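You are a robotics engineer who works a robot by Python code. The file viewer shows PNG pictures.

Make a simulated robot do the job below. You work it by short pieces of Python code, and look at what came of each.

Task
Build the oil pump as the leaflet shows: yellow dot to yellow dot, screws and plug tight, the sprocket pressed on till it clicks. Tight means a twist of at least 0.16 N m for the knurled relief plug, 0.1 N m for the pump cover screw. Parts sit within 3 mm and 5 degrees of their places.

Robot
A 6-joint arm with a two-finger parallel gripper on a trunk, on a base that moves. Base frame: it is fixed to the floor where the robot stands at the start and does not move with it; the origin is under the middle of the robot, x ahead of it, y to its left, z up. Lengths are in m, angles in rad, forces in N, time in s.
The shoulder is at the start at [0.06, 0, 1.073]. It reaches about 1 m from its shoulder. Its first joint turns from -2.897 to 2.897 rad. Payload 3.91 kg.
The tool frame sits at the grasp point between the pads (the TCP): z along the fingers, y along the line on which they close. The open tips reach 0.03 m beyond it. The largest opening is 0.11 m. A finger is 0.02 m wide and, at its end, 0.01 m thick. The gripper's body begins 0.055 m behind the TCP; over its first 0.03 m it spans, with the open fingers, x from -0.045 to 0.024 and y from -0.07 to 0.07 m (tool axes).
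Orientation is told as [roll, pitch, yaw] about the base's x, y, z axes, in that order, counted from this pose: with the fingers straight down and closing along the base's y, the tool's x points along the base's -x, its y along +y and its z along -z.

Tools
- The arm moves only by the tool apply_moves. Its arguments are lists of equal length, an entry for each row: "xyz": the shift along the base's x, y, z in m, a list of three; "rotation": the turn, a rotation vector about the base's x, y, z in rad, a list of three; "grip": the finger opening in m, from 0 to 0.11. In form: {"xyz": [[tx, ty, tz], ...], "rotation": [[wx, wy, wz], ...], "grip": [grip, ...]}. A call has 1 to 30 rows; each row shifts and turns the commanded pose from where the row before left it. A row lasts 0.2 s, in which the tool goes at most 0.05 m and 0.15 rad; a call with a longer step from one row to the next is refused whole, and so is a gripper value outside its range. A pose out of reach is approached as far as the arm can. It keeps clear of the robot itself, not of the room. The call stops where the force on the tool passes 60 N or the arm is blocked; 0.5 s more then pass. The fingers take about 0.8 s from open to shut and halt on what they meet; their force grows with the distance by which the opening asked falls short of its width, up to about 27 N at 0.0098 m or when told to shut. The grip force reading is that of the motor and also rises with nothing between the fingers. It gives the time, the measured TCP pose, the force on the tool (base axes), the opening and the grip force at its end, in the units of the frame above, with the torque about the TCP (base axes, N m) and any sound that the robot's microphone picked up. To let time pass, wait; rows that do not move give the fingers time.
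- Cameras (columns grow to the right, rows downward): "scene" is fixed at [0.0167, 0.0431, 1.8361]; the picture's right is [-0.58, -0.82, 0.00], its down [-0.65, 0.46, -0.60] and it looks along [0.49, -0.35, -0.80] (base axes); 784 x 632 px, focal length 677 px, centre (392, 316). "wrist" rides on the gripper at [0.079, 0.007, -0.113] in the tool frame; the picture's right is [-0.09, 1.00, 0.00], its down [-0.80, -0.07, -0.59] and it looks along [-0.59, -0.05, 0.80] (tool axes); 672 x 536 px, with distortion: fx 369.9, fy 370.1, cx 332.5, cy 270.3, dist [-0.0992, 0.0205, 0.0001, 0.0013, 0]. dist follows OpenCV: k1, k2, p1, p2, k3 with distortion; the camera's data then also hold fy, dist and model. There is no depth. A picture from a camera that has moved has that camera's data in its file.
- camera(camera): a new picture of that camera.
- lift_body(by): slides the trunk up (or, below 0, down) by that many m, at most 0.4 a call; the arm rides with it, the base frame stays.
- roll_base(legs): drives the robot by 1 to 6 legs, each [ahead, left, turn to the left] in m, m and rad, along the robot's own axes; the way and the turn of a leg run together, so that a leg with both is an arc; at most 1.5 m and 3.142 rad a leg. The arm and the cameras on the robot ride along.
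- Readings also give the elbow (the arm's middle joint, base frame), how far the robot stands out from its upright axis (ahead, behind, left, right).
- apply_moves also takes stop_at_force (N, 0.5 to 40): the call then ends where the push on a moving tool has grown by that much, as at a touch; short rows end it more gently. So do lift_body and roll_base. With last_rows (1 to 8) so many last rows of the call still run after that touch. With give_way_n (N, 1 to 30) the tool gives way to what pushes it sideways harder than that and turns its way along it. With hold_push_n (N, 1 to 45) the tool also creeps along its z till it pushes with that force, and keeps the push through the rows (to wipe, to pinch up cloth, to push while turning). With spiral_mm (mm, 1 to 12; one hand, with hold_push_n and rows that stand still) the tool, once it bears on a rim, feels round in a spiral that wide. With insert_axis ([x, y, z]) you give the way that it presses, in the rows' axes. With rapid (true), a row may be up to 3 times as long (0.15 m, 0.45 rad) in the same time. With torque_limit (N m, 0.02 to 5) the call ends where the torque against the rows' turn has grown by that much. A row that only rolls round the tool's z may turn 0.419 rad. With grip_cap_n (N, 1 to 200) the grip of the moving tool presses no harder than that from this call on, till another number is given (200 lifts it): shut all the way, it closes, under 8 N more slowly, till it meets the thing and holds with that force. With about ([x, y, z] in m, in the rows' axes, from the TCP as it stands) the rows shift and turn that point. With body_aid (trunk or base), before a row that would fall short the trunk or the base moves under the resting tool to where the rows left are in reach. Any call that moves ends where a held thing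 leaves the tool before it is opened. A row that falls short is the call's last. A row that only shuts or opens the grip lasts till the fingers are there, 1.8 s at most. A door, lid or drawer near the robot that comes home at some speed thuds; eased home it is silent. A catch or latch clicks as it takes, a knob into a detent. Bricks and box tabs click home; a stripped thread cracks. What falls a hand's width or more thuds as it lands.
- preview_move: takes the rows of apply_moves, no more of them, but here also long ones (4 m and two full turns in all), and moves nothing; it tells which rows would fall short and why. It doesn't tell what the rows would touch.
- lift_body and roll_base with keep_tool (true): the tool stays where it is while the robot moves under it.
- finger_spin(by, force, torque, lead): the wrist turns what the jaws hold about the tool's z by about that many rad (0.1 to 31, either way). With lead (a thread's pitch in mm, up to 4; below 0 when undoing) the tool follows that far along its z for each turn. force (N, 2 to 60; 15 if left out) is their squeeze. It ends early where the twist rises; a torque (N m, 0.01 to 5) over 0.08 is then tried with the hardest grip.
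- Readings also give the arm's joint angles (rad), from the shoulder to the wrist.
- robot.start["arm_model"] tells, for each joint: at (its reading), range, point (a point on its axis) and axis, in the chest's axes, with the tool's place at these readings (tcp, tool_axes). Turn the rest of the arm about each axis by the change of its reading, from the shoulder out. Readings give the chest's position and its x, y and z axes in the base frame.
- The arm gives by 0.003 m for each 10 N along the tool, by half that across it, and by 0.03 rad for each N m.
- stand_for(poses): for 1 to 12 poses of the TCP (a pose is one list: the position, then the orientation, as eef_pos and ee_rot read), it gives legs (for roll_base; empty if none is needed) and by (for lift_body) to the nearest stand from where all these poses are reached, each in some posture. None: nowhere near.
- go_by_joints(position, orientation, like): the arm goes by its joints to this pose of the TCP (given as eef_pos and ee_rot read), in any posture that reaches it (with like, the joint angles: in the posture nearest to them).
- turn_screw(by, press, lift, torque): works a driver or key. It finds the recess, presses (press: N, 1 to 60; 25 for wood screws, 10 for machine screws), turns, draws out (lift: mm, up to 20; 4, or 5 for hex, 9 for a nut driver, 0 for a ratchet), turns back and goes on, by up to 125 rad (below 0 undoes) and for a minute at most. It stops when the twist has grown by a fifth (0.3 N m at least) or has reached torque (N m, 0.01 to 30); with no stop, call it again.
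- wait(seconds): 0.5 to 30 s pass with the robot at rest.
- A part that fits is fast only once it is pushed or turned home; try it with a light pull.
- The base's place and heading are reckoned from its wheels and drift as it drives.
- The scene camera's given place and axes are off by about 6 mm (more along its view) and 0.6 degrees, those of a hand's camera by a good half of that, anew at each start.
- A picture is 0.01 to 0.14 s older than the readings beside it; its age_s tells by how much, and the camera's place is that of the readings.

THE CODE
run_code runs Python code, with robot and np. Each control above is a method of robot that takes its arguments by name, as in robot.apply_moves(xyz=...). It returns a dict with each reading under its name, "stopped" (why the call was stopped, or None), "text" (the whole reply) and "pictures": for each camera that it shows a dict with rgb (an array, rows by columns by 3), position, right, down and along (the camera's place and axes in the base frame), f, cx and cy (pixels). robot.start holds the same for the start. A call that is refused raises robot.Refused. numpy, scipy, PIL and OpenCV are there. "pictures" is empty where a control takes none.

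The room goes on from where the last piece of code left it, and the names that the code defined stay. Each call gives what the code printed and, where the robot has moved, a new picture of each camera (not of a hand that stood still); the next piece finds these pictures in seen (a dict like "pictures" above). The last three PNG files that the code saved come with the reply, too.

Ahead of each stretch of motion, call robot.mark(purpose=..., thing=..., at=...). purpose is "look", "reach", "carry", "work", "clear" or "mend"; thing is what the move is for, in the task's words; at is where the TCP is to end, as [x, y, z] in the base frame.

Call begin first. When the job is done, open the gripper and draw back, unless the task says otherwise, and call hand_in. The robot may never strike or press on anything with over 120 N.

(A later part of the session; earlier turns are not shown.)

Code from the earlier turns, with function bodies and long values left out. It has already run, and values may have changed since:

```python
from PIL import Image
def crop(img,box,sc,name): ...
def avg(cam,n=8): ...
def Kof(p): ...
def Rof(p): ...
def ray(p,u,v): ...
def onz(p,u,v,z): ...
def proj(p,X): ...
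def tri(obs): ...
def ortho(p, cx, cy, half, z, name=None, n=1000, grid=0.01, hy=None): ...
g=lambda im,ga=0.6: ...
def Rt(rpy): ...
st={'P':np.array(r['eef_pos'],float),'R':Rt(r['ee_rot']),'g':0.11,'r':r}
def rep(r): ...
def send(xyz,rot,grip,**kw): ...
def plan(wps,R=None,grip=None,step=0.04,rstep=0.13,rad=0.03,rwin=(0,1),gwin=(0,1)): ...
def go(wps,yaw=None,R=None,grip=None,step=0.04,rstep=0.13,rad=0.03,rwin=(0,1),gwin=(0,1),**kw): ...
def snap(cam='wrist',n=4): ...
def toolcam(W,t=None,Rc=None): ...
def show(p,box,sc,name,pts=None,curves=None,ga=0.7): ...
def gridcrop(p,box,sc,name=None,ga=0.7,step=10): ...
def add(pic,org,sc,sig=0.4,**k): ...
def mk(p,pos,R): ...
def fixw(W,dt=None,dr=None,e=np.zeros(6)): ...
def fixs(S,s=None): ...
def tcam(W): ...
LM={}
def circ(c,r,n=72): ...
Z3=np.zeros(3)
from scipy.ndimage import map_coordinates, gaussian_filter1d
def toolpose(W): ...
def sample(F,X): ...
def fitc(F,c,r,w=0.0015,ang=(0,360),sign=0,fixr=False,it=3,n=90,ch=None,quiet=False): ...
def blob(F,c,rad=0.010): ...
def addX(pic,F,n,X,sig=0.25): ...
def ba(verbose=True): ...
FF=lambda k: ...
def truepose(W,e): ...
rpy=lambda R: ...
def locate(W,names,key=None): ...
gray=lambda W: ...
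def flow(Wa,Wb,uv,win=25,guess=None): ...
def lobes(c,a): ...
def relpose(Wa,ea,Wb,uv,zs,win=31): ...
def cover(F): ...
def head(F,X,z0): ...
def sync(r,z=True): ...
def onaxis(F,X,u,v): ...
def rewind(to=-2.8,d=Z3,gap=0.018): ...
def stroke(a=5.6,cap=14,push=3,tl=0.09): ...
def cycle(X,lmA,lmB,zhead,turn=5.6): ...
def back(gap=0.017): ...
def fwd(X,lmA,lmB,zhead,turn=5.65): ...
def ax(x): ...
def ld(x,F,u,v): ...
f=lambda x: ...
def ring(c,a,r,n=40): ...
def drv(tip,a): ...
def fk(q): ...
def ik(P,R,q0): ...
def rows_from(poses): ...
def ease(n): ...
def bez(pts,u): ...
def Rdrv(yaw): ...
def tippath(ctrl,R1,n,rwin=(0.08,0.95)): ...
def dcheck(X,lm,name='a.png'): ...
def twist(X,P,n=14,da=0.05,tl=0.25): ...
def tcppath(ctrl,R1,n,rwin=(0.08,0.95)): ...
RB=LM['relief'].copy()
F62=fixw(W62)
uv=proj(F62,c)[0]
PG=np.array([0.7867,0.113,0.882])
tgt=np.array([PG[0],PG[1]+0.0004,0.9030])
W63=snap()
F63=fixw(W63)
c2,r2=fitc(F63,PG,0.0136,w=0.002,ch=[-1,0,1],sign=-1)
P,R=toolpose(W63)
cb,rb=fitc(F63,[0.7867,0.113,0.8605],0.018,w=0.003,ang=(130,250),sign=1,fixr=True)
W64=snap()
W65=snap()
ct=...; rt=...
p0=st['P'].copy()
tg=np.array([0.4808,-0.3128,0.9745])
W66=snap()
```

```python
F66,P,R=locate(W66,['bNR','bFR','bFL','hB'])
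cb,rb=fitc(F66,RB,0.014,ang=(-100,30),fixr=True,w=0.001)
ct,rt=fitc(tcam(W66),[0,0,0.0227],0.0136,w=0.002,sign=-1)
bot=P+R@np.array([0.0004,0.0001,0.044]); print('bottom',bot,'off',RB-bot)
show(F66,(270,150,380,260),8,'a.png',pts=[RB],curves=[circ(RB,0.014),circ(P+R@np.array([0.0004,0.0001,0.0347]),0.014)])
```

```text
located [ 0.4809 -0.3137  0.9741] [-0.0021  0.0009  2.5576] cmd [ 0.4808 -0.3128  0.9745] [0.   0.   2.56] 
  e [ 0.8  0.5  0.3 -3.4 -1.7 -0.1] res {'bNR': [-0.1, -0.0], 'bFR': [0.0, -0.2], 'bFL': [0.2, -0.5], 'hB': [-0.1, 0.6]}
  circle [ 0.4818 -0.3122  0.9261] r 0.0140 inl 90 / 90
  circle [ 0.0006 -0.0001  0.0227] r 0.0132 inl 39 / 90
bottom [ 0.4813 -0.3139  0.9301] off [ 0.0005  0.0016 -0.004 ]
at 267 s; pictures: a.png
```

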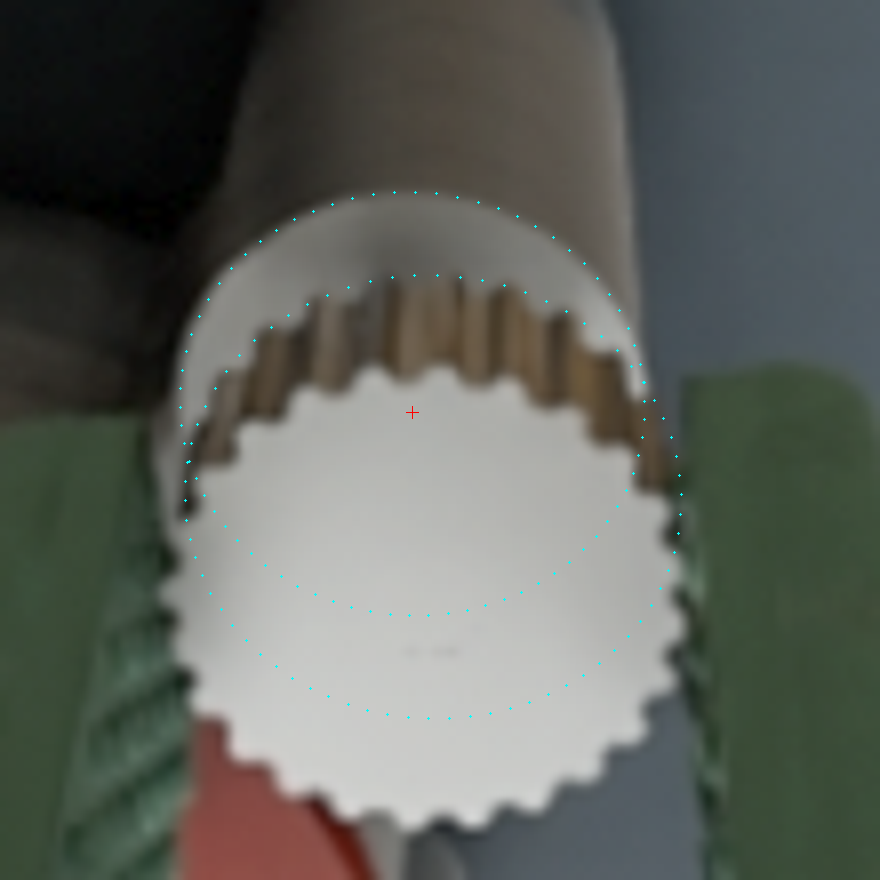

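```python
PT=np.array([0.0004,0.0,0.044])
send([[0.0003,0.0011,-0.0025]],[Z3],[0.0])
W67=snap(); F67,P,R=locate(W67,['bNR','bFR','bFL','hB']); off=RB-(P+R@PT); print('off',off)
if np.hypot(*off[:2])<0.0009:
    r=send([[0.5*off[0],0.5*off[1],-0.0015]]+[[0,0,-0.0012]]*7,[Z3]*8,[0.0]*8,stop_at_force=4)
    W67=snap(); F67,P,R=locate(W67,['bNR','bFR','bFL','hB']); off=RB-(P+R@PT); print('off',off)
ct,rt=fitc(tcam(W67),[0,0,0.0227],0.0136,w=0.002,sign=-1)
show(F67,(270,150,380,260),8,'a.png',pts=[RB],curves=[circ(RB,0.014),circ(P+R@np.array([0.0004,0.0001,0.0347]),0.014)])
```

```text
t 267.8 pos [0.481, -0.3124, 0.9702] rot [-0.005, -0.002, 2.556] F [-0.1, 1.1, -1.0] T [-0.02, -0.01, 0.02] gap 0.0272 gf 26.7 q [0.318, 0.623, 0.0, 1.667, 0.007, 0.852, -2.882] | cmd [ 0.4811 -0.3117  0.972 ]
   >> joints allow a turn about the tool's z of: [5.76, 0.0]
located [ 0.4812 -0.3124  0.9706] [-0.0028 -0.002   2.5576] cmd [ 0.4811 -0.3117  0.972 ] [0.   0.   2.56] 
  e [ 0.1 -0.   0.4 -1.2  0.9  0.1] res {'bNR': [0.0, 0.1], 'bFR': [-0.0, -0.1], 'bFL': [0.2, -0.0], 'hB': [-0.1, -0.0]}
off [ 0.0002  0.0002 -0.0005]
t 269.3 pos [0.4801, -0.312, 0.9667] rot [-0.005, -0.004, 2.556] F [0.3, -0.3, -0.6] T [0.03, -0.03, 0.01] gap 0.027 gf 26.8 q [0.318, 0.63, 0.0, 1.667, 0.007, 0.845, -2.88] | cmd [ 0.4812 -0.3116  0.9621]
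   >> joints allow a turn about the tool's z of: [5.76, 0.0]
   >> stopped in row 5: the force on the tool changed by as much as was asked; the commanded pose now lies on the row's line, as far along as the tool got
located [ 0.4816 -0.3121  0.9676] [-0.0018 -0.0019  2.5574] cmd [ 0.4812 -0.3116  0.9621] [0.   0.   2.56] 
  e [ 1.  -0.5  0.1 -3.3 -0.1 -0.2] res {'bNR': [0.1, 0.1], 'bFR': [-0.1, -0.1], 'bFL': [0.2, -0.3], 'hB': [-0.1, 0.1]}
off [-0.0001 -0.0001  0.0025]
  circle [ 0.0007 -0.      0.0227] r 0.0132 inl 36 / 90
at 269 s; pictures: scene, wrist, a.png
```

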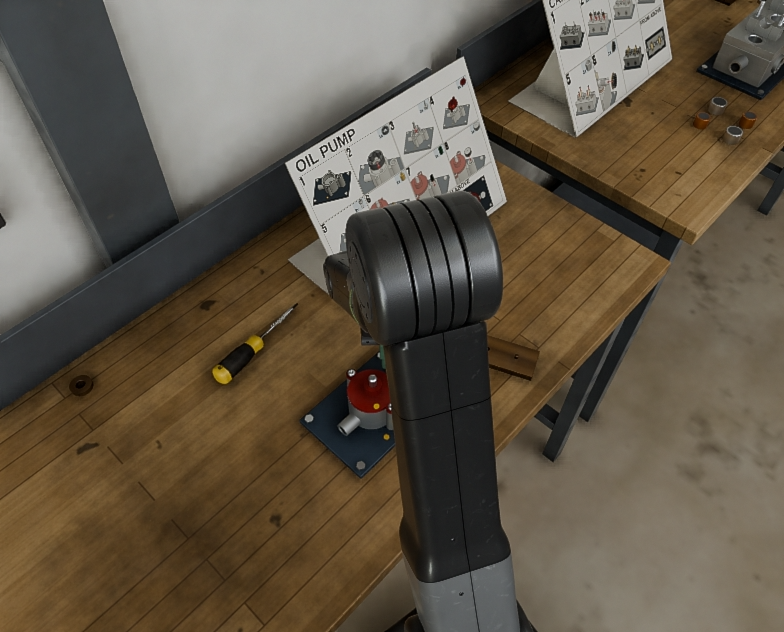

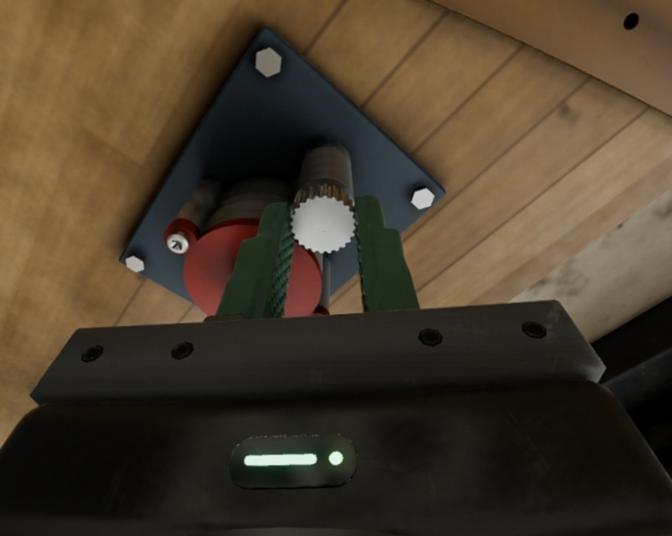

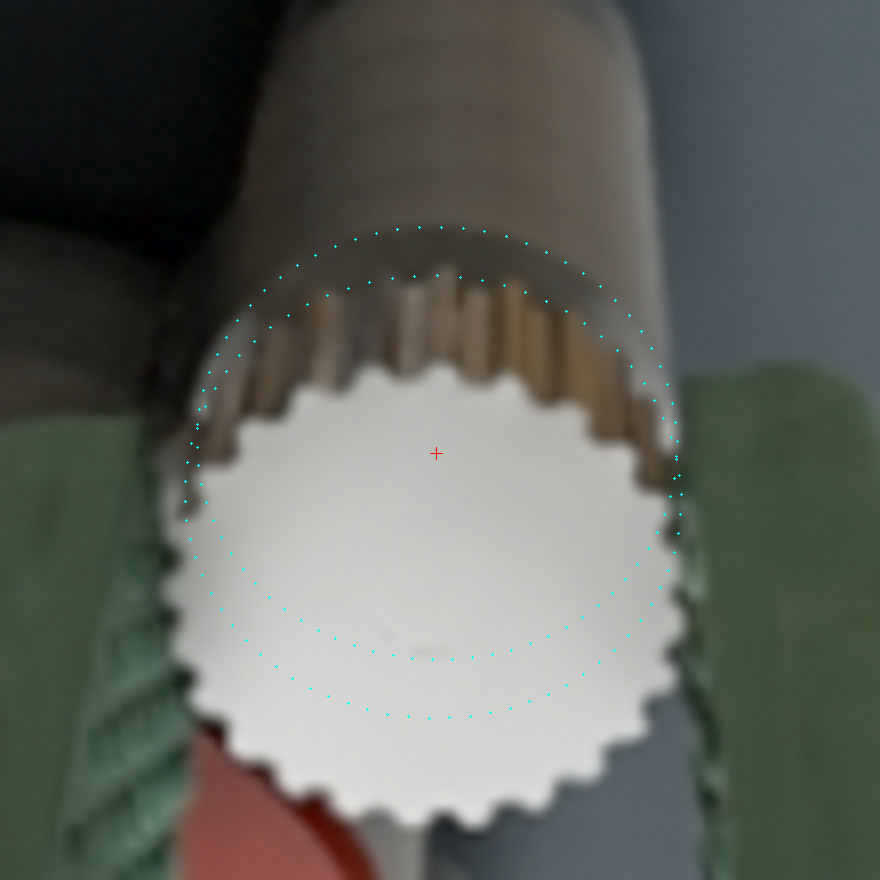

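```python
st['P'][2]=0.9668
robot.mark(purpose='work',thing='knurled relief plug',at=[float(RB[0]),float(RB[1]),0.961])
r=send([Z3]*15,[Z3]+[[0,0,-5.7/14]]*14,[0.0]*15,hold_push_n=5,torque_limit=0.2)
print(r['text'])
W68=snap()
Image.fromarray(show(fixw(W68),(0,0,672,400),1.5,None,pts=[LM[k] for k in ['bNR','bFR','bNL','bFL','hA','hB','cd','dot','relief']])).save('a.png')
F68,P,R=locate(W68,['bNR','bFR','bFL','hB']); print('off',RB-(P+R@PT))
ct,rt=fitc(tcam(W68),[0,0,0.0227],0.0136,w=0.002,sign=-1)
show(F68,(270,150,380,260),8,'b.png',pts=[RB],curves=[circ(RB,0.014),circ(P+R@np.array([0.0004,0.0001,0.0347]),0.014)])
```

```text
t 273.2 pos [0.4799, -0.313, 0.9659] rot [-0.005, -0.003, 3.141] F [-0.5, -0.1, 4.1] T [-0.01, 0.03, 0.04] gap 0.027 gf 26.7 q [0.318, 0.634, 0.0, 1.665, 0.005, 0.845, 2.822] | cmd [ 0.4812 -0.3116  0.9668]
   >> joints allow a turn about the tool's z of: [0.175, -5.76]
clock: 273.2
eef_pos: [0.4799, -0.313, 0.9659]
ee_rot: [-0.005, -0.003, 3.141]
contact_force: [-0.5, -0.1, 4.1]
wrist_torque: [-0.01, 0.03, 0.04]
finger_gap: 0.027
grip_force: 26.7
joint angles: [0.318, 0.634, 0.0, 1.665, 0.005, 0.845, 2.822]
elbow: [0.2776, -0.1773, 1.4503]
joints allow a turn about the tool's z of: [0.175, -5.76]
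trunk travel left (down, up): [-0.488, 0.052]
robot x, y, heading: [0.0196, -0.1098, -0.003]
stands out: [0.57, 0.28, 0.28, 0.28]
chest position: [0.014, -0.111, 1.0734]
chest axes: [[1.0, -0.0008, -0.0007], [0.0008, 1.0, 0.0004], [0.0007, -0.0004, 1.0]]
located [ 0.4811 -0.312   0.9669] [-0.0011 -0.0035  3.1363] cmd [ 0.4812 -0.3116  0.9668] [ 0.    0.   -3.14] 
  e [ 1.1  0.1  0.5 -3.3  0.7 -4.8] res {'bNR': [-9.2, 10.4], 'bFR': [0.2, -1.4], 'bFL': [0.3, -0.0], 'hB': [-0.0, 0.1]}
off [ 0.0004 -0.0004  0.0032]
  circle [0.0008 0.     0.0227] r 0.0133 inl 36 / 90
at 273 s; pictures: scene, wrist, a.png, b.png
```

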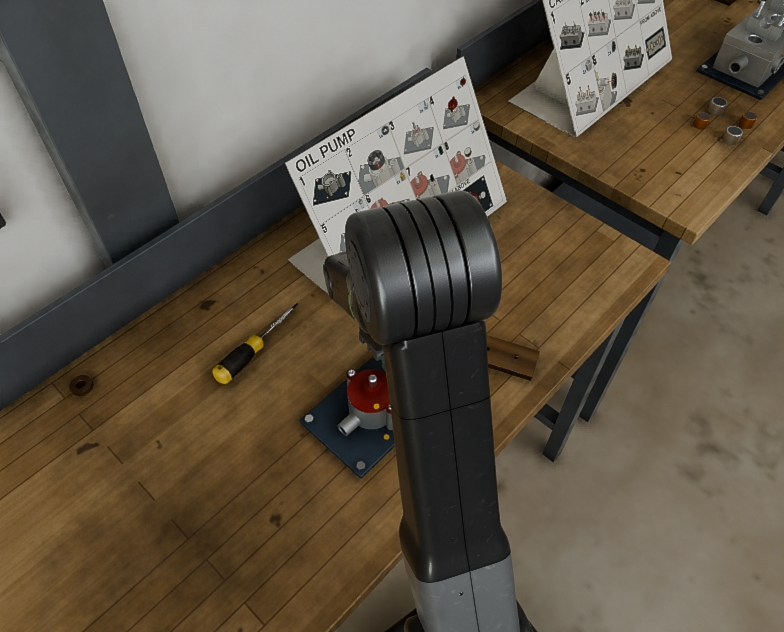

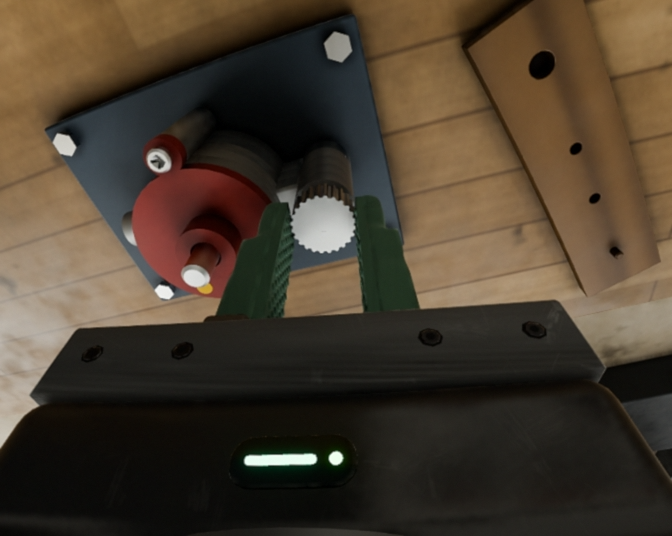

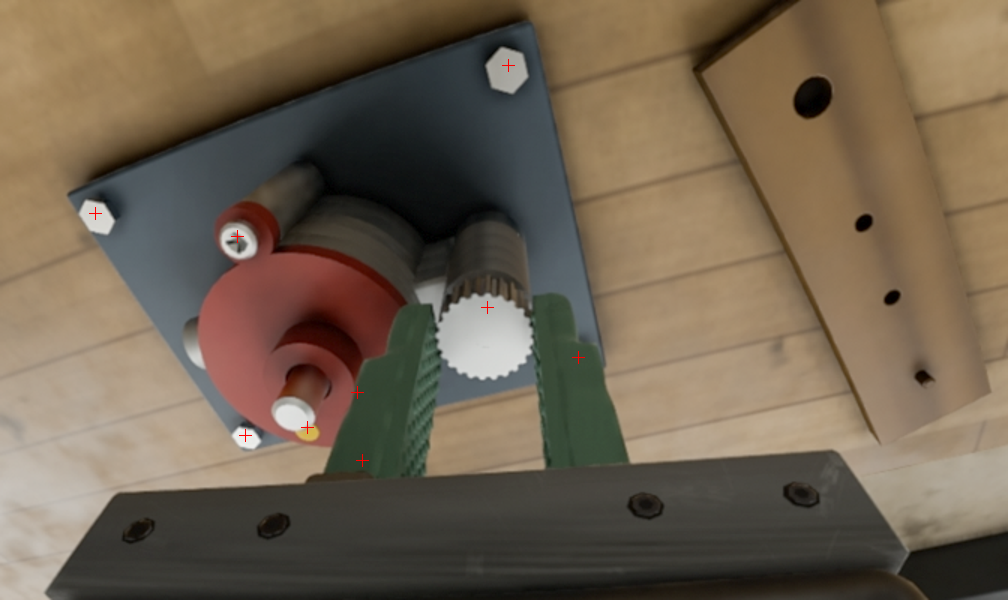

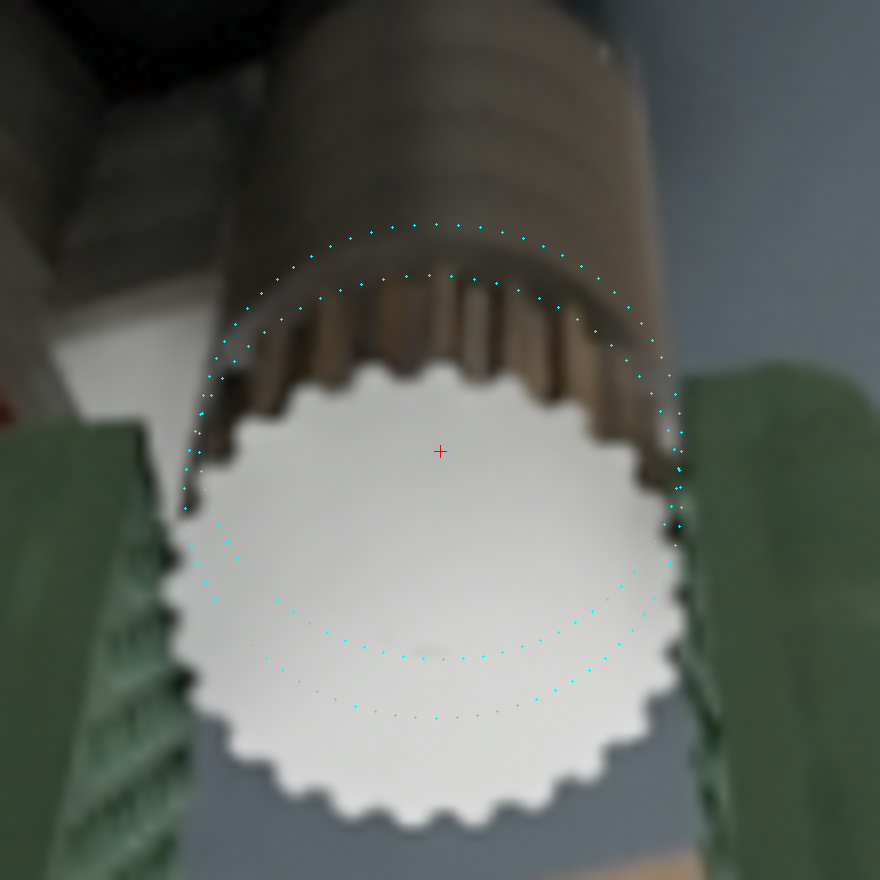

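```python
def plugtop(names=('bNR','bFR','bFL','hB')):
    W=snap(); F,P,R=locate(W,list(names))
    c,r=fitc(F,[RB[0],RB[1],P[2]-0.0227],0.0133,w=0.002,sign=-1,fixr=True)
    H=onaxis(F,RB,*proj(F,c)[0])
    show(F,(270,150,380,260),8,'b.png',pts=[H],curves=[circ(RB,0.014)])
    return H[2],P
st['P'][2]=0.9659
back(0.036)
zt,P=plugtop(); print(zt,P[2]-zt)
```

```text
t 277.5 pos [0.482, -0.3129, 0.9656] rot [-0.006, -0.006, 2.483] F [0.1, 0.0, 0.1] T [0.02, 0.01, -0.04] gap 0.0363 gf 0.0 q [0.319, 0.639, 0.0, 1.663, 0.012, 0.843, -2.812] | cmd [ 0.4812 -0.3116  0.9659]
   >> joints allow a turn about the tool's z of: [5.76, -0.175]
located [ 0.4823 -0.3125  0.9643] [-0.0032 -0.0054  2.4835] cmd [ 0.4812 -0.3116  0.9659] [0.    0.    2.482] 
  e [ 0.6 -0.1 -0.6 -2.1  1.2 -0.1] res {'bNR': [0.1, 0.1], 'bFR': [-0.1, 0.0], 'bFL': [0.2, -0.1], 'hB': [-0.1, -0.1]}
  circle [ 0.4814 -0.3116  0.9416] r 0.0133 inl 35 / 90
on axis z 0.9430 side [0.0001 0.0001]
0.9429732310477631 0.02132842099380916
at 278 s; pictures: scene, wrist, b.png
```

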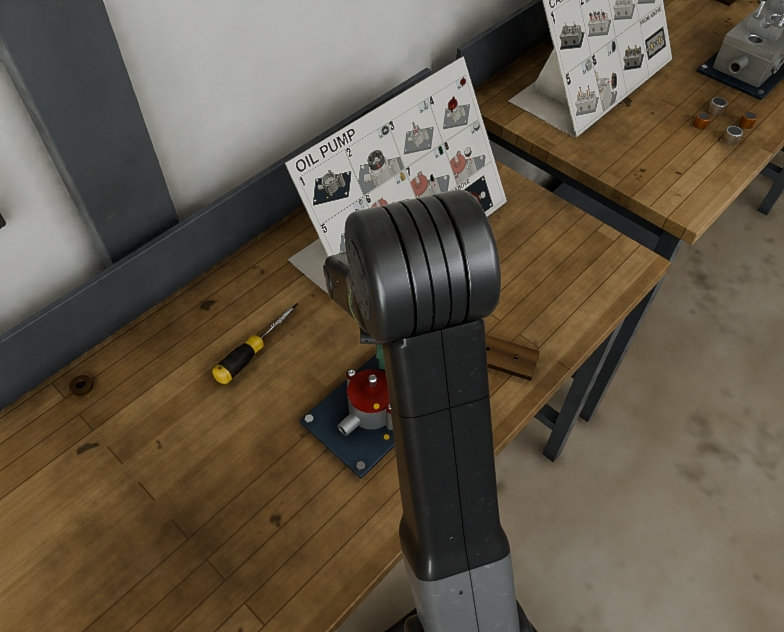

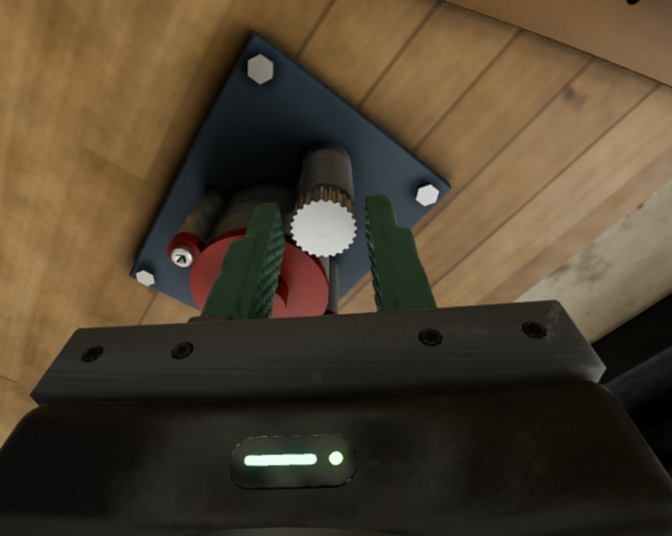

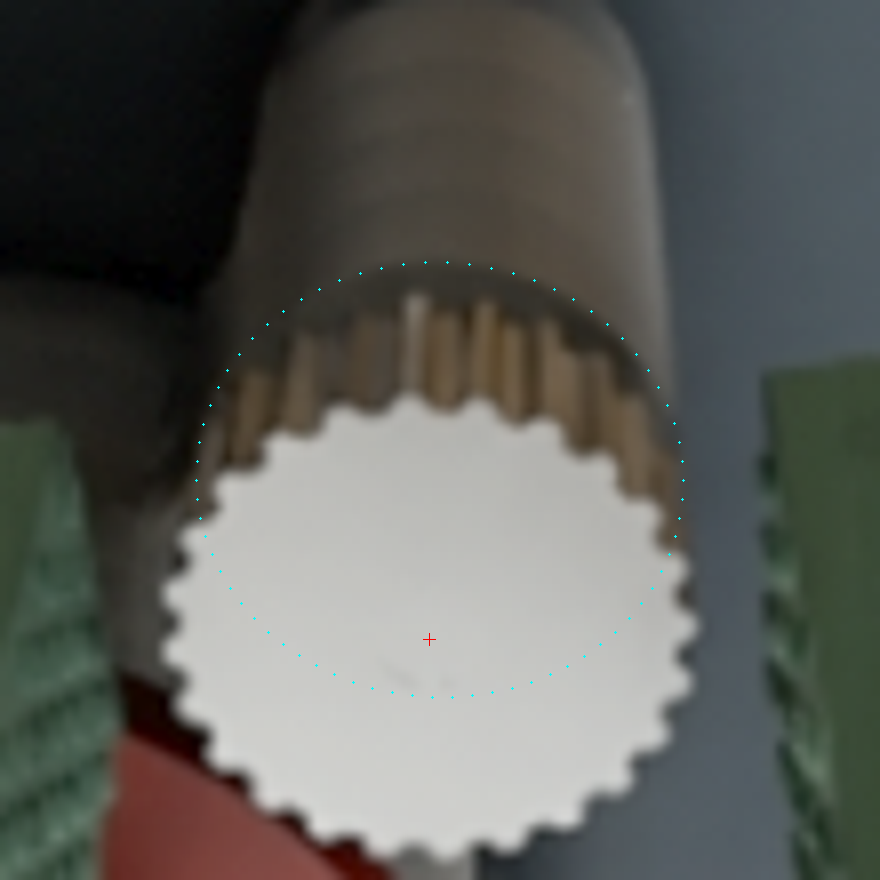

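```python
def stroke(dz,n=14,tl=0.2,a=5.62):
    send([Z3],[Z3],[0.0])
    return send([[0,0,dz/n]]*n,[[0,0,-a/n]]*n,[0.0]*n,torque_limit=tl)
r=stroke(-0.0010)
if not r['stopped']:
    back(0.036); zt,P=plugtop(); print(zt,P[2]-zt)
```

```text
t 278.3 pos [0.482, -0.3131, 0.9659] rot [-0.005, -0.009, 2.473] F [0.1, 0.2, 2.5] T [0.06, 0.01, -0.01] gap 0.027 gf 26.9 q [0.319, 0.639, 0.0, 1.662, 0.012, 0.846, -2.803] | cmd [ 0.4812 -0.3116  0.9659]
   >> mean force: [0.04, -0.06, -0.18]
   >> joints allow a turn about the tool's z of: [5.76, -0.175]
t 281.6 pos [0.482, -0.3132, 0.9623] rot [-0.005, -0.007, 3.141] F [-1.0, 0.4, 3.0] T [-0.01, -0.04, 0.02] gap 0.027 gf 27.3 q [0.316, 0.642, 0.0, 1.663, 0.003, 0.843, 2.824] | cmd [ 0.4812 -0.3116  0.9649]
   >> joints allow a turn about the tool's z of: [0.175, -5.76]
t 285.5 pos [0.4813, -0.3124, 0.9624] rot [0.0, -0.006, 2.488] F [-0.2, 0.8, 0.4] T [-0.04, -0.03, 0.03] gap 0.0359 gf 0.0 q [0.318, 0.641, 0.0, 1.667, 0.003, 0.84, -2.806] | cmd [ 0.4812 -0.3116  0.9649]
   >> joints allow a turn about the tool's z of: [5.76, -0.175]
located [ 0.4815 -0.3124  0.9635] [ 0.0027 -0.0033  2.4874] cmd [ 0.4812 -0.3116  0.9649] [0.    0.    2.486] 
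  e [ 0.6 -0.4  0.5 -3.9 -1.4 -0.5] res {'bNR': [-0.1, -0.0], 'bFR': [0.1, -0.2], 'bFL': [0.1, -0.4], 'hB': [-0.1, 0.6]}
  circle [ 0.4813 -0.3117  0.9408] r 0.0133 inl 35 / 90
on axis z 0.9421 side [0.0001 0.0001]
0.9420782586205882 0.02137366226791937
at 285 s; pictures: scene, wrist, b.png
```

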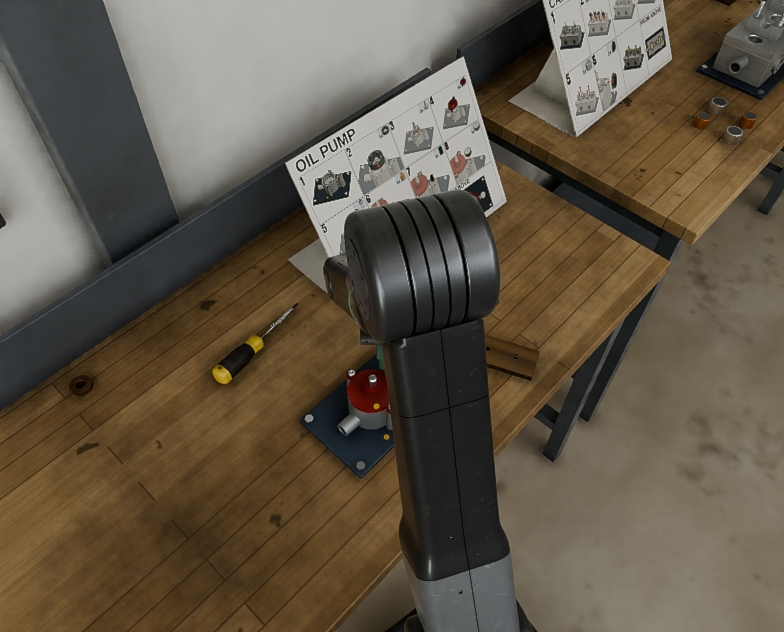

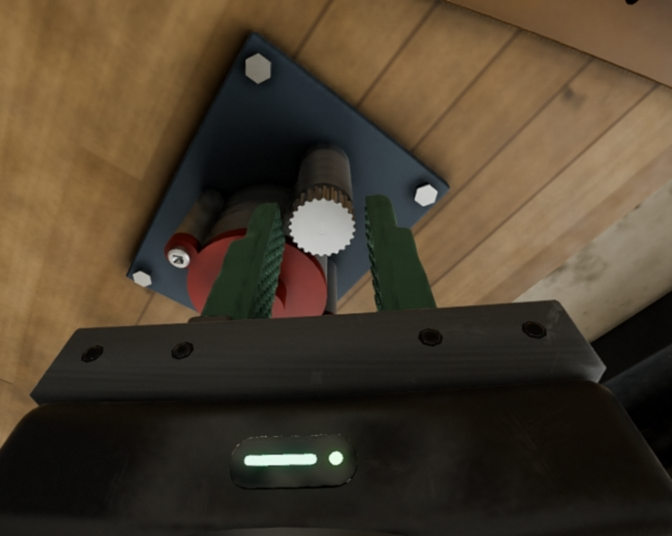

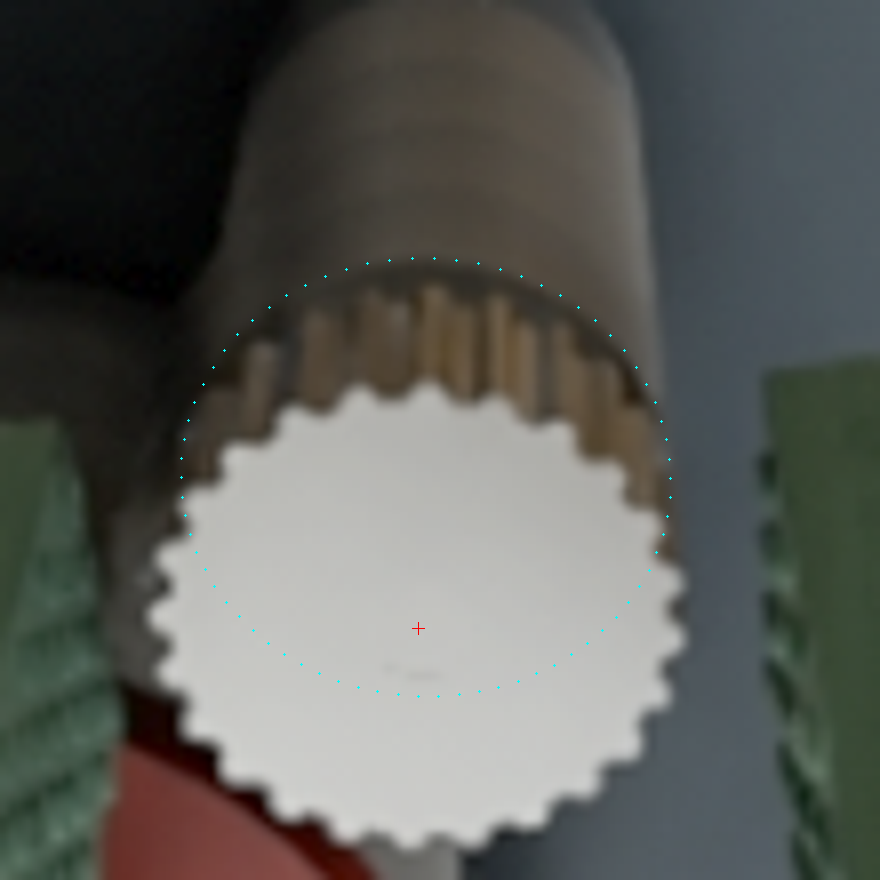

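```python
for i in range(2):
    r=stroke(-min(0.0010,max(0,P[2]-0.9605)))
    if r['stopped'] or abs(r['wrist_torque'][2])>0.1: break
    back(0.036); zt,P=plugtop(); print(zt,P[2]-zt)
```

```text
t 286.2 pos [0.4823, -0.3125, 0.9614] rot [-0.001, -0.007, 2.488] F [0.8, 2.4, 0.2] T [0.08, 0.0, -0.05] gap 0.0269 gf 26.8 q [0.318, 0.642, 0.0, 1.667, 0.005, 0.84, -2.808] | cmd [ 0.4812 -0.3116  0.9649]
   >> mean force: [0.34, 0.44, 0.21]
   >> joints allow a turn about the tool's z of: [5.76, -0.175]
t 289.5 pos [0.4812, -0.3122, 0.9614] rot [-0.002, -0.004, -3.138] F [-0.2, 1.1, -0.5] T [-0.02, -0.04, 0.02] gap 0.0269 gf 27.1 q [0.314, 0.642, 0.0, 1.67, 0.0, 0.831, 2.822] | cmd [ 0.4812 -0.3116  0.9639]
   >> joints allow a turn about the tool's z of: [0.175, -5.76]
t 293.3 pos [0.4813, -0.3121, 0.9615] rot [0.0, -0.008, 2.489] F [0.3, 0.5, -0.1] T [-0.02, 0.03, 0.03] gap 0.0357 gf 0.0 q [0.316, 0.642, 0.0, 1.669, 0.002, 0.838, -2.808] | cmd [ 0.4812 -0.3116  0.9639]
   >> joints allow a turn about the tool's z of: [5.76, -0.175]
located [ 0.4818 -0.3124  0.9619] [ 0.0039 -0.0059  2.4888] cmd [ 0.4812 -0.3116  0.9639] [0.    0.    2.488] 
  e [ 1.3 -0.5 -0.2 -4.2  0.4 -0.7] res {'bNR': [0.1, 0.1], 'bFR': [-0.1, -0.0], 'bFL': [0.1, -0.3], 'hB': [-0.1, 0.1]}
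  circle [ 0.4816 -0.3118  0.9392] r 0.0133 inl 38 / 90
on axis z 0.9401 side [0.0001 0.0001]
0.9400738747028228 0.02182149331506844
t 294.1 pos [0.4816, -0.312, 0.9611] rot [0.0, -0.01, 2.487] F [0.5, 0.9, 0.3] T [0.01, 0.0, 0.03] gap 0.027 gf 27.3 q [0.316, 0.644, 0.0, 1.667, 0.003, 0.838, -2.806] | cmd [ 0.4812 -0.3116  0.9639]
   >> mean force: [-0.4, 0.38, 0.37]
   >> joints allow a turn about the tool's z of: [5.76, -0.175]
t 297.3 pos [0.4818, -0.3127, 0.9601] rot [-0.002, -0.002, -3.135] F [1.7, -1.3, 1.9] T [-0.03, -0.06, 0.04] gap 0.0269 gf 27.1 q [0.314, 0.644, 0.0, 1.674, 0.0, 0.826, 2.819] | cmd [ 0.4812 -0.3116  0.9629]
   >> joints allow a turn about the tool's z of: [0.175, -5.76]
t 301.2 pos [0.482, -0.3107, 0.9604] rot [0.0, -0.007, 2.488] F [-0.2, -0.2, 0.5] T [-0.03, -0.03, 0.02] gap 0.0362 gf 0.1 q [0.314, 0.644, 0.0, 1.67, 0.002, 0.831, -2.805] | cmd [ 0.4812 -0.3116  0.9629]
   >> joints allow a turn about the tool's z of: [5.76, -0.175]
located [ 0.4817 -0.3112  0.9605] [ 0.004  -0.0023  2.489 ] cmd [ 0.4812 -0.3116  0.9629] [0.    0.    2.487] 
  e [ 0.1 -0.4  0.5 -6.  -1.3 -0.2] res {'bNR': [-0.1, 0.0], 'bFR': [0.0, -0.2], 'bFL': [0.2, -0.5], 'hB': [-0.1, 0.6]}
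  circle [ 0.4813 -0.3116  0.9378] r 0.0133 inl 38 / 90
on axis z 0.9393 side [0.0001 0.0001]
0.9393050337255294 0.021164824658365666
at 301 s; pictures: scene, wrist, b.png
```

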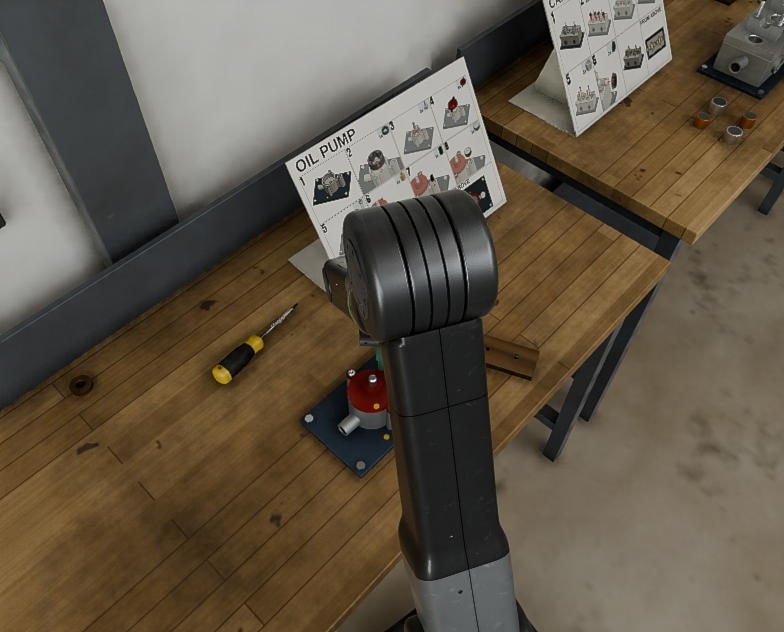

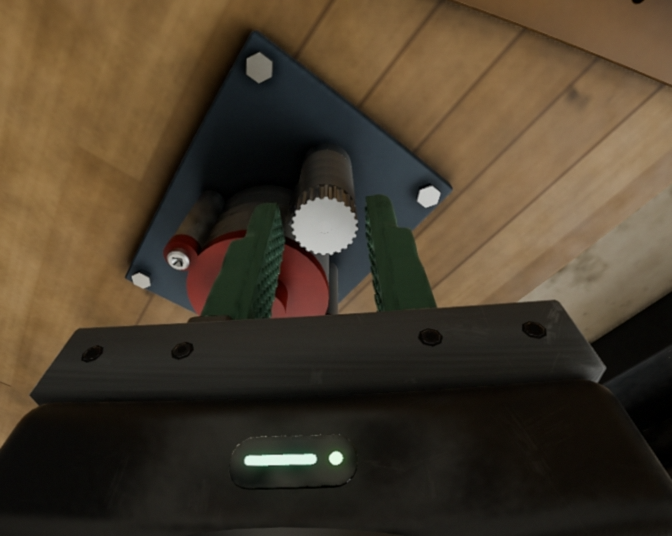

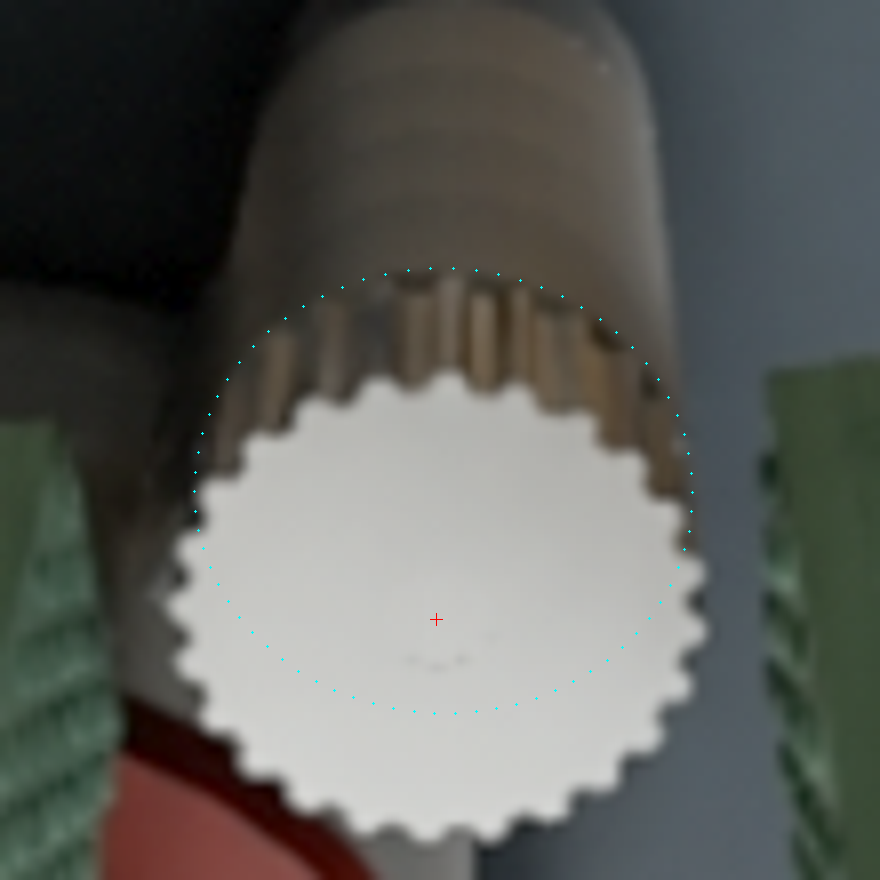

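```python
r=stroke(0.0,n=28,tl=0.14)
print(r['text'])
```

```text
t 301.9 pos [0.481, -0.3128, 0.9593] rot [0.002, -0.009, 2.488] F [0.0, -1.1, 0.4] T [0.01, 0.07, -0.02] gap 0.0272 gf 27.2 q [0.314, 0.646, 0.0, 1.67, 0.002, 0.831, -2.806] | cmd [ 0.4812 -0.3116  0.9629]
   >> mean force: [-0.63, -0.78, 0.02]
   >> joints allow a turn about the tool's z of: [5.76, -0.175]
t 305.1 pos [0.4824, -0.3139, 0.9598] rot [0.001, -0.002, 0.086] F [0.4, 0.8, 0.4] T [-0.02, -0.01, -0.13] gap 0.027 gf 27.2 q [0.314, 0.646, 0.0, 1.672, 0.002, 0.822, -0.401] | cmd [ 0.4812 -0.3116  0.9629]
   >> joints allow a turn about the tool's z of: [3.316, -2.618]
   >> stopped in row 13: the torque grew by the amount asked; the commanded pose is now the measured one
clock: 305.1
eef_pos: [0.4824, -0.3139, 0.9598]
ee_rot: [0.001, -0.002, 0.086]
contact_force: [0.4, 0.8, 0.4]
wrist_torque: [-0.02, -0.01, -0.13]
finger_gap: 0.027
grip_force: 27.2
joint angles: [0.314, 0.646, 0.0, 1.672, 0.002, 0.822, -0.401]
elbow: [0.2822, -0.1794, 1.4464]
joints allow a turn about the tool's z of: [3.316, -2.618]
trunk travel left (down, up): [-0.488, 0.052]
robot x, y, heading: [0.0196, -0.1099, -0.003]
stands out: [0.544, 0.28, 0.28, 0.28]
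chest position: [0.0144, -0.1112, 1.0734]
chest axes: [[1.0, -0.0008, -0.0011], [0.0008, 1.0, 0.0006], [0.0011, -0.0006, 1.0]]
stopped in row 13: the torque grew by the amount asked; the commanded pose is now the measured one
at 305 s; pictures: scene, wrist
```

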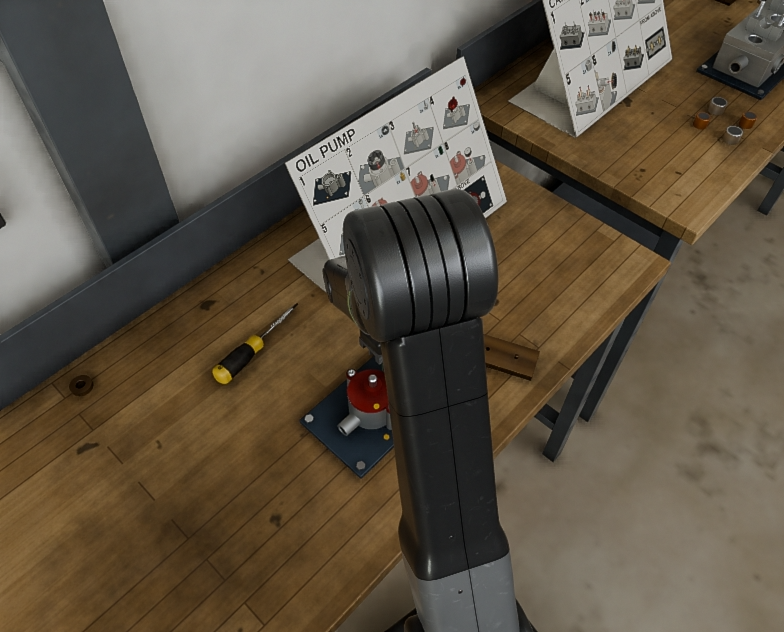

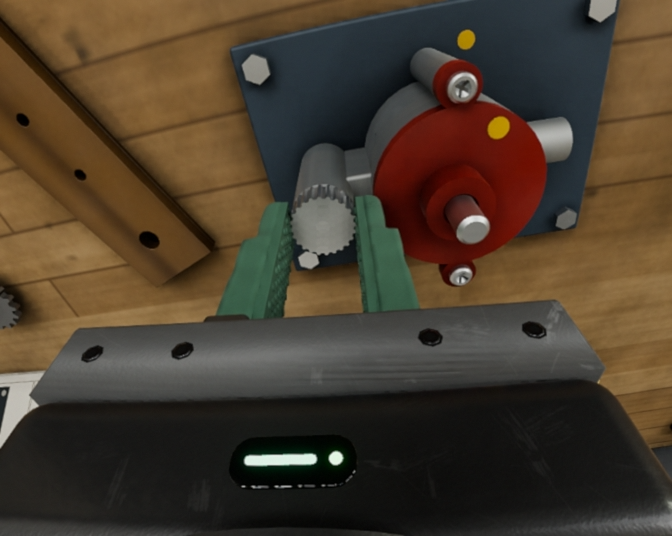

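```python
st['P']=np.array(r['eef_pos']); st['R']=Rt(r['ee_rot'])
def knurl(W):
    T=tcam(W); c,_=fitc(T,[0,0,0.0215],0.0133,w=0.002,sign=-1,fixr=True,quiet=True)
    t=np.radians(np.linspace(130,230,200)); I=sample(T,c+0.0135*np.c_[np.cos(t),np.sin(t),0*t][None])[0]
    I=I[:,2]-I[:,0]; I=I-gaussian_filter1d(I,20)
    z=(I*np.hanning(200)*np.exp(-24j*t)).sum(); return np.angle(z)/24,abs(z)
def tq(n=6):
    return np.mean([robot.camera(camera='wrist').get('wrist_torque',[np.nan]*3) for i in range(n)],0)
W70=snap(); print(knurl(W70),tq())
r=send([Z3]*3,[[0,0,-0.035]]*3,[0.0]*3,torque_limit=0.45)
W71=snap(); print(knurl(W71),tq())
Image.fromarray(np.hstack([show(tcam(W),(280,170,370,265),6,None) for W in (W70,W71)])).save('a.png')
```

```text
(np.float64(-0.11130102519965551), np.float64(142.63074475775602)) [nan nan nan]
t 305.9 pos [0.4819, -0.3141, 0.9598] rot [0.003, -0.001, -0.005] F [0.6, 2.1, 2.7] T [0.11, -0.04, 0.13] gap 0.027 gf 26.8 q [0.318, 0.646, 0.0, 1.672, 0.007, 0.822, -0.316] | cmd [ 0.4824 -0.3139  0.9598]
   >> joints allow a turn about the tool's z of: [3.316, -2.618]
(np.float64(-0.07258938835796917), np.float64(77.0689495245031)) [nan nan nan]
at 306 s; pictures: scene, wrist, a.png
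```

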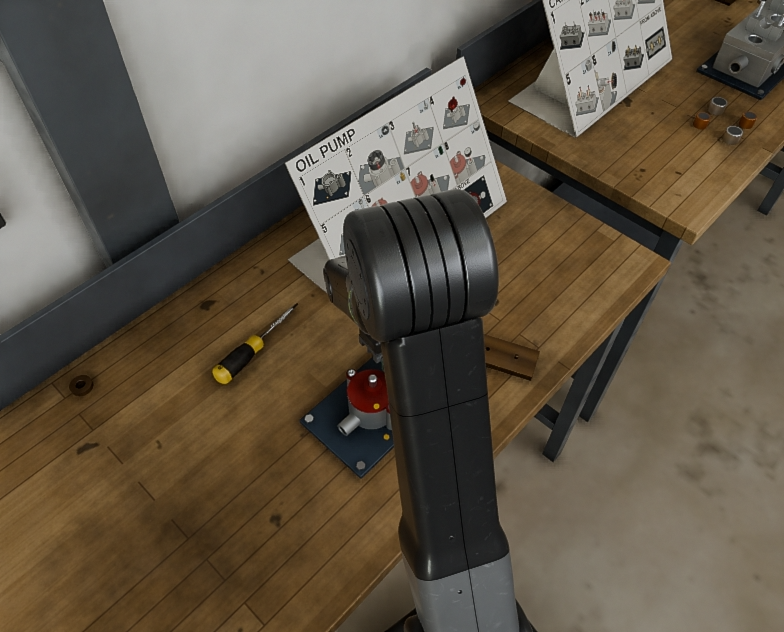

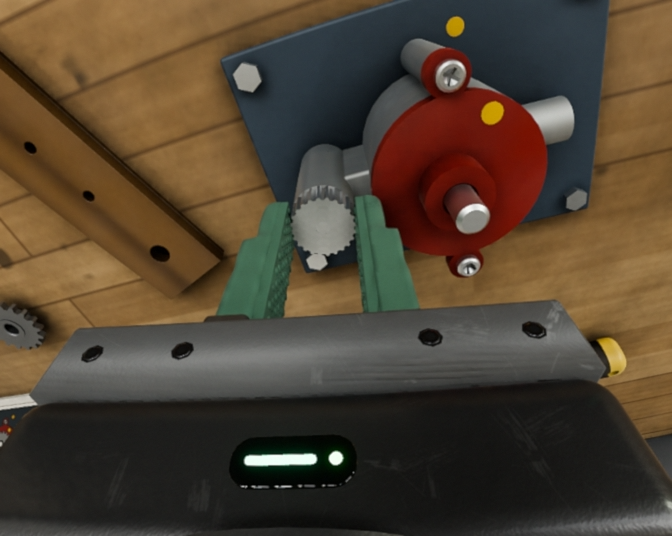

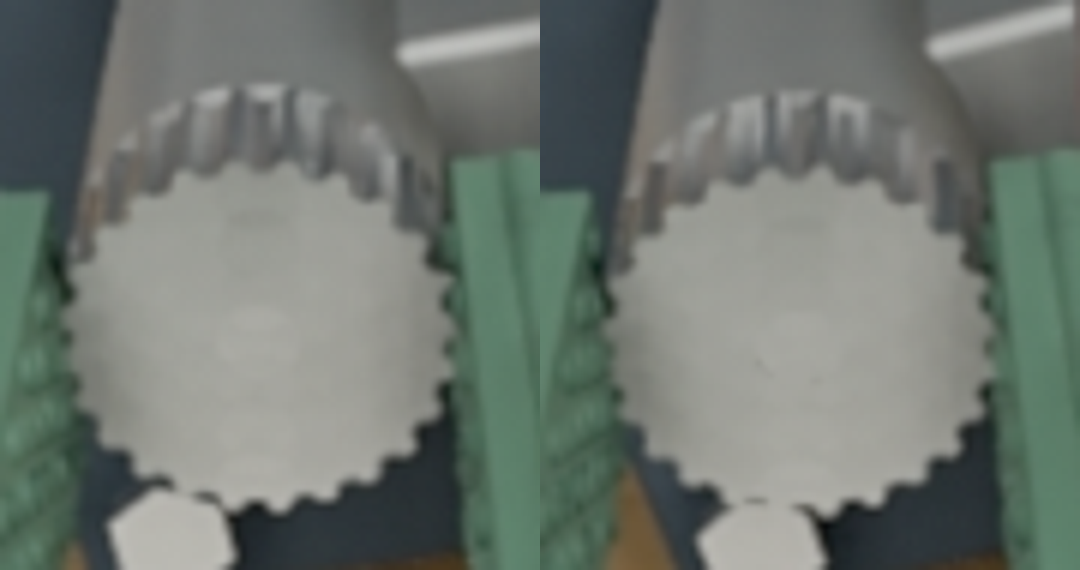

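```python
for i in range(5):
    r=send([Z3]*3,[[0,0,-0.045]]*3,[0.0]*3,torque_limit=0.3)
    W=snap(); print(knurl(W))
    if r['stopped'] or r['wrist_torque'][2]>=0.23: break
Image.fromarray(np.hstack([show(tcam(w_),(280,170,370,265),6,None) for w_ in (W71,W)])).save('a.png')
```

```text
t 306.8 pos [0.481, -0.3129, 0.9591] rot [-0.001, -0.004, -0.144] F [-0.9, 1.6, 0.4] T [0.07, -0.02, 0.18] gap 0.0269 gf 26.8 q [0.314, 0.642, 0.0, 1.679, -0.002, 0.815, -0.169] | cmd [ 0.4824 -0.3139  0.9598]
   >> joints allow a turn about the tool's z of: [3.142, -2.793]
(np.float64(0.048096369290302476), np.float64(87.18675488109233))
t 307.6 pos [0.4821, -0.3129, 0.9595] rot [-0.003, -0.001, -0.272] F [-1.1, -3.5, 2.1] T [-0.06, 0.01, 0.2] gap 0.0272 gf 26.9 q [0.312, 0.646, 0.0, 1.674, -0.005, 0.822, -0.037] | cmd [ 0.4824 -0.3139  0.9598]
   >> joints allow a turn about the tool's z of: [2.967, -2.967]
(np.float64(-0.08010383220352309), np.float64(46.42513157954863))
t 309.1 pos [0.4824, -0.3133, 0.9596] rot [0.001, -0.002, -0.421] F [0.5, 2.7, -3.6] T [0.05, 0.0, 0.07] gap 0.0271 gf 26.7 q [0.314, 0.646, 0.0, 1.672, -0.002, 0.824, 0.105] | cmd [ 0.4824 -0.3139  0.9598]
   >> joints allow a turn about the tool's z of: [2.793, -2.967]
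(np.float64(-0.1286421398466316), np.float64(152.91304183006724))
t 310.0 pos [0.4824, -0.3125, 0.9597] rot [0.0, 0.003, -0.547] F [0.0, -0.3, 0.0] T [0.02, 0.03, 0.14] gap 0.0271 gf 27.2 q [0.314, 0.644, 0.0, 1.674, -0.002, 0.824, 0.234] | cmd [ 0.4824 -0.3139  0.9598]
   >> joints allow a turn about the tool's z of: [2.618, -3.142]
(np.float64(0.013787776636884316), np.float64(423.8864945839176))
t 311.5 pos [0.4826, -0.3127, 0.96] rot [0.001, 0.0, -0.686] F [-0.5, -0.4, 1.3] T [0.02, 0.05, 0.12] gap 0.0271 gf 27.3 q [0.314, 0.644, 0.0, 1.674, -0.002, 0.824, 0.372] | cmd [ 0.4824 -0.3139  0.9598]
   >> joints allow a turn about the tool's z of: [2.618, -3.316]
(np.float64(-0.11800468895746495), np.float64(484.19864501561074))
at 312 s; pictures: scene, wrist, a.png
```

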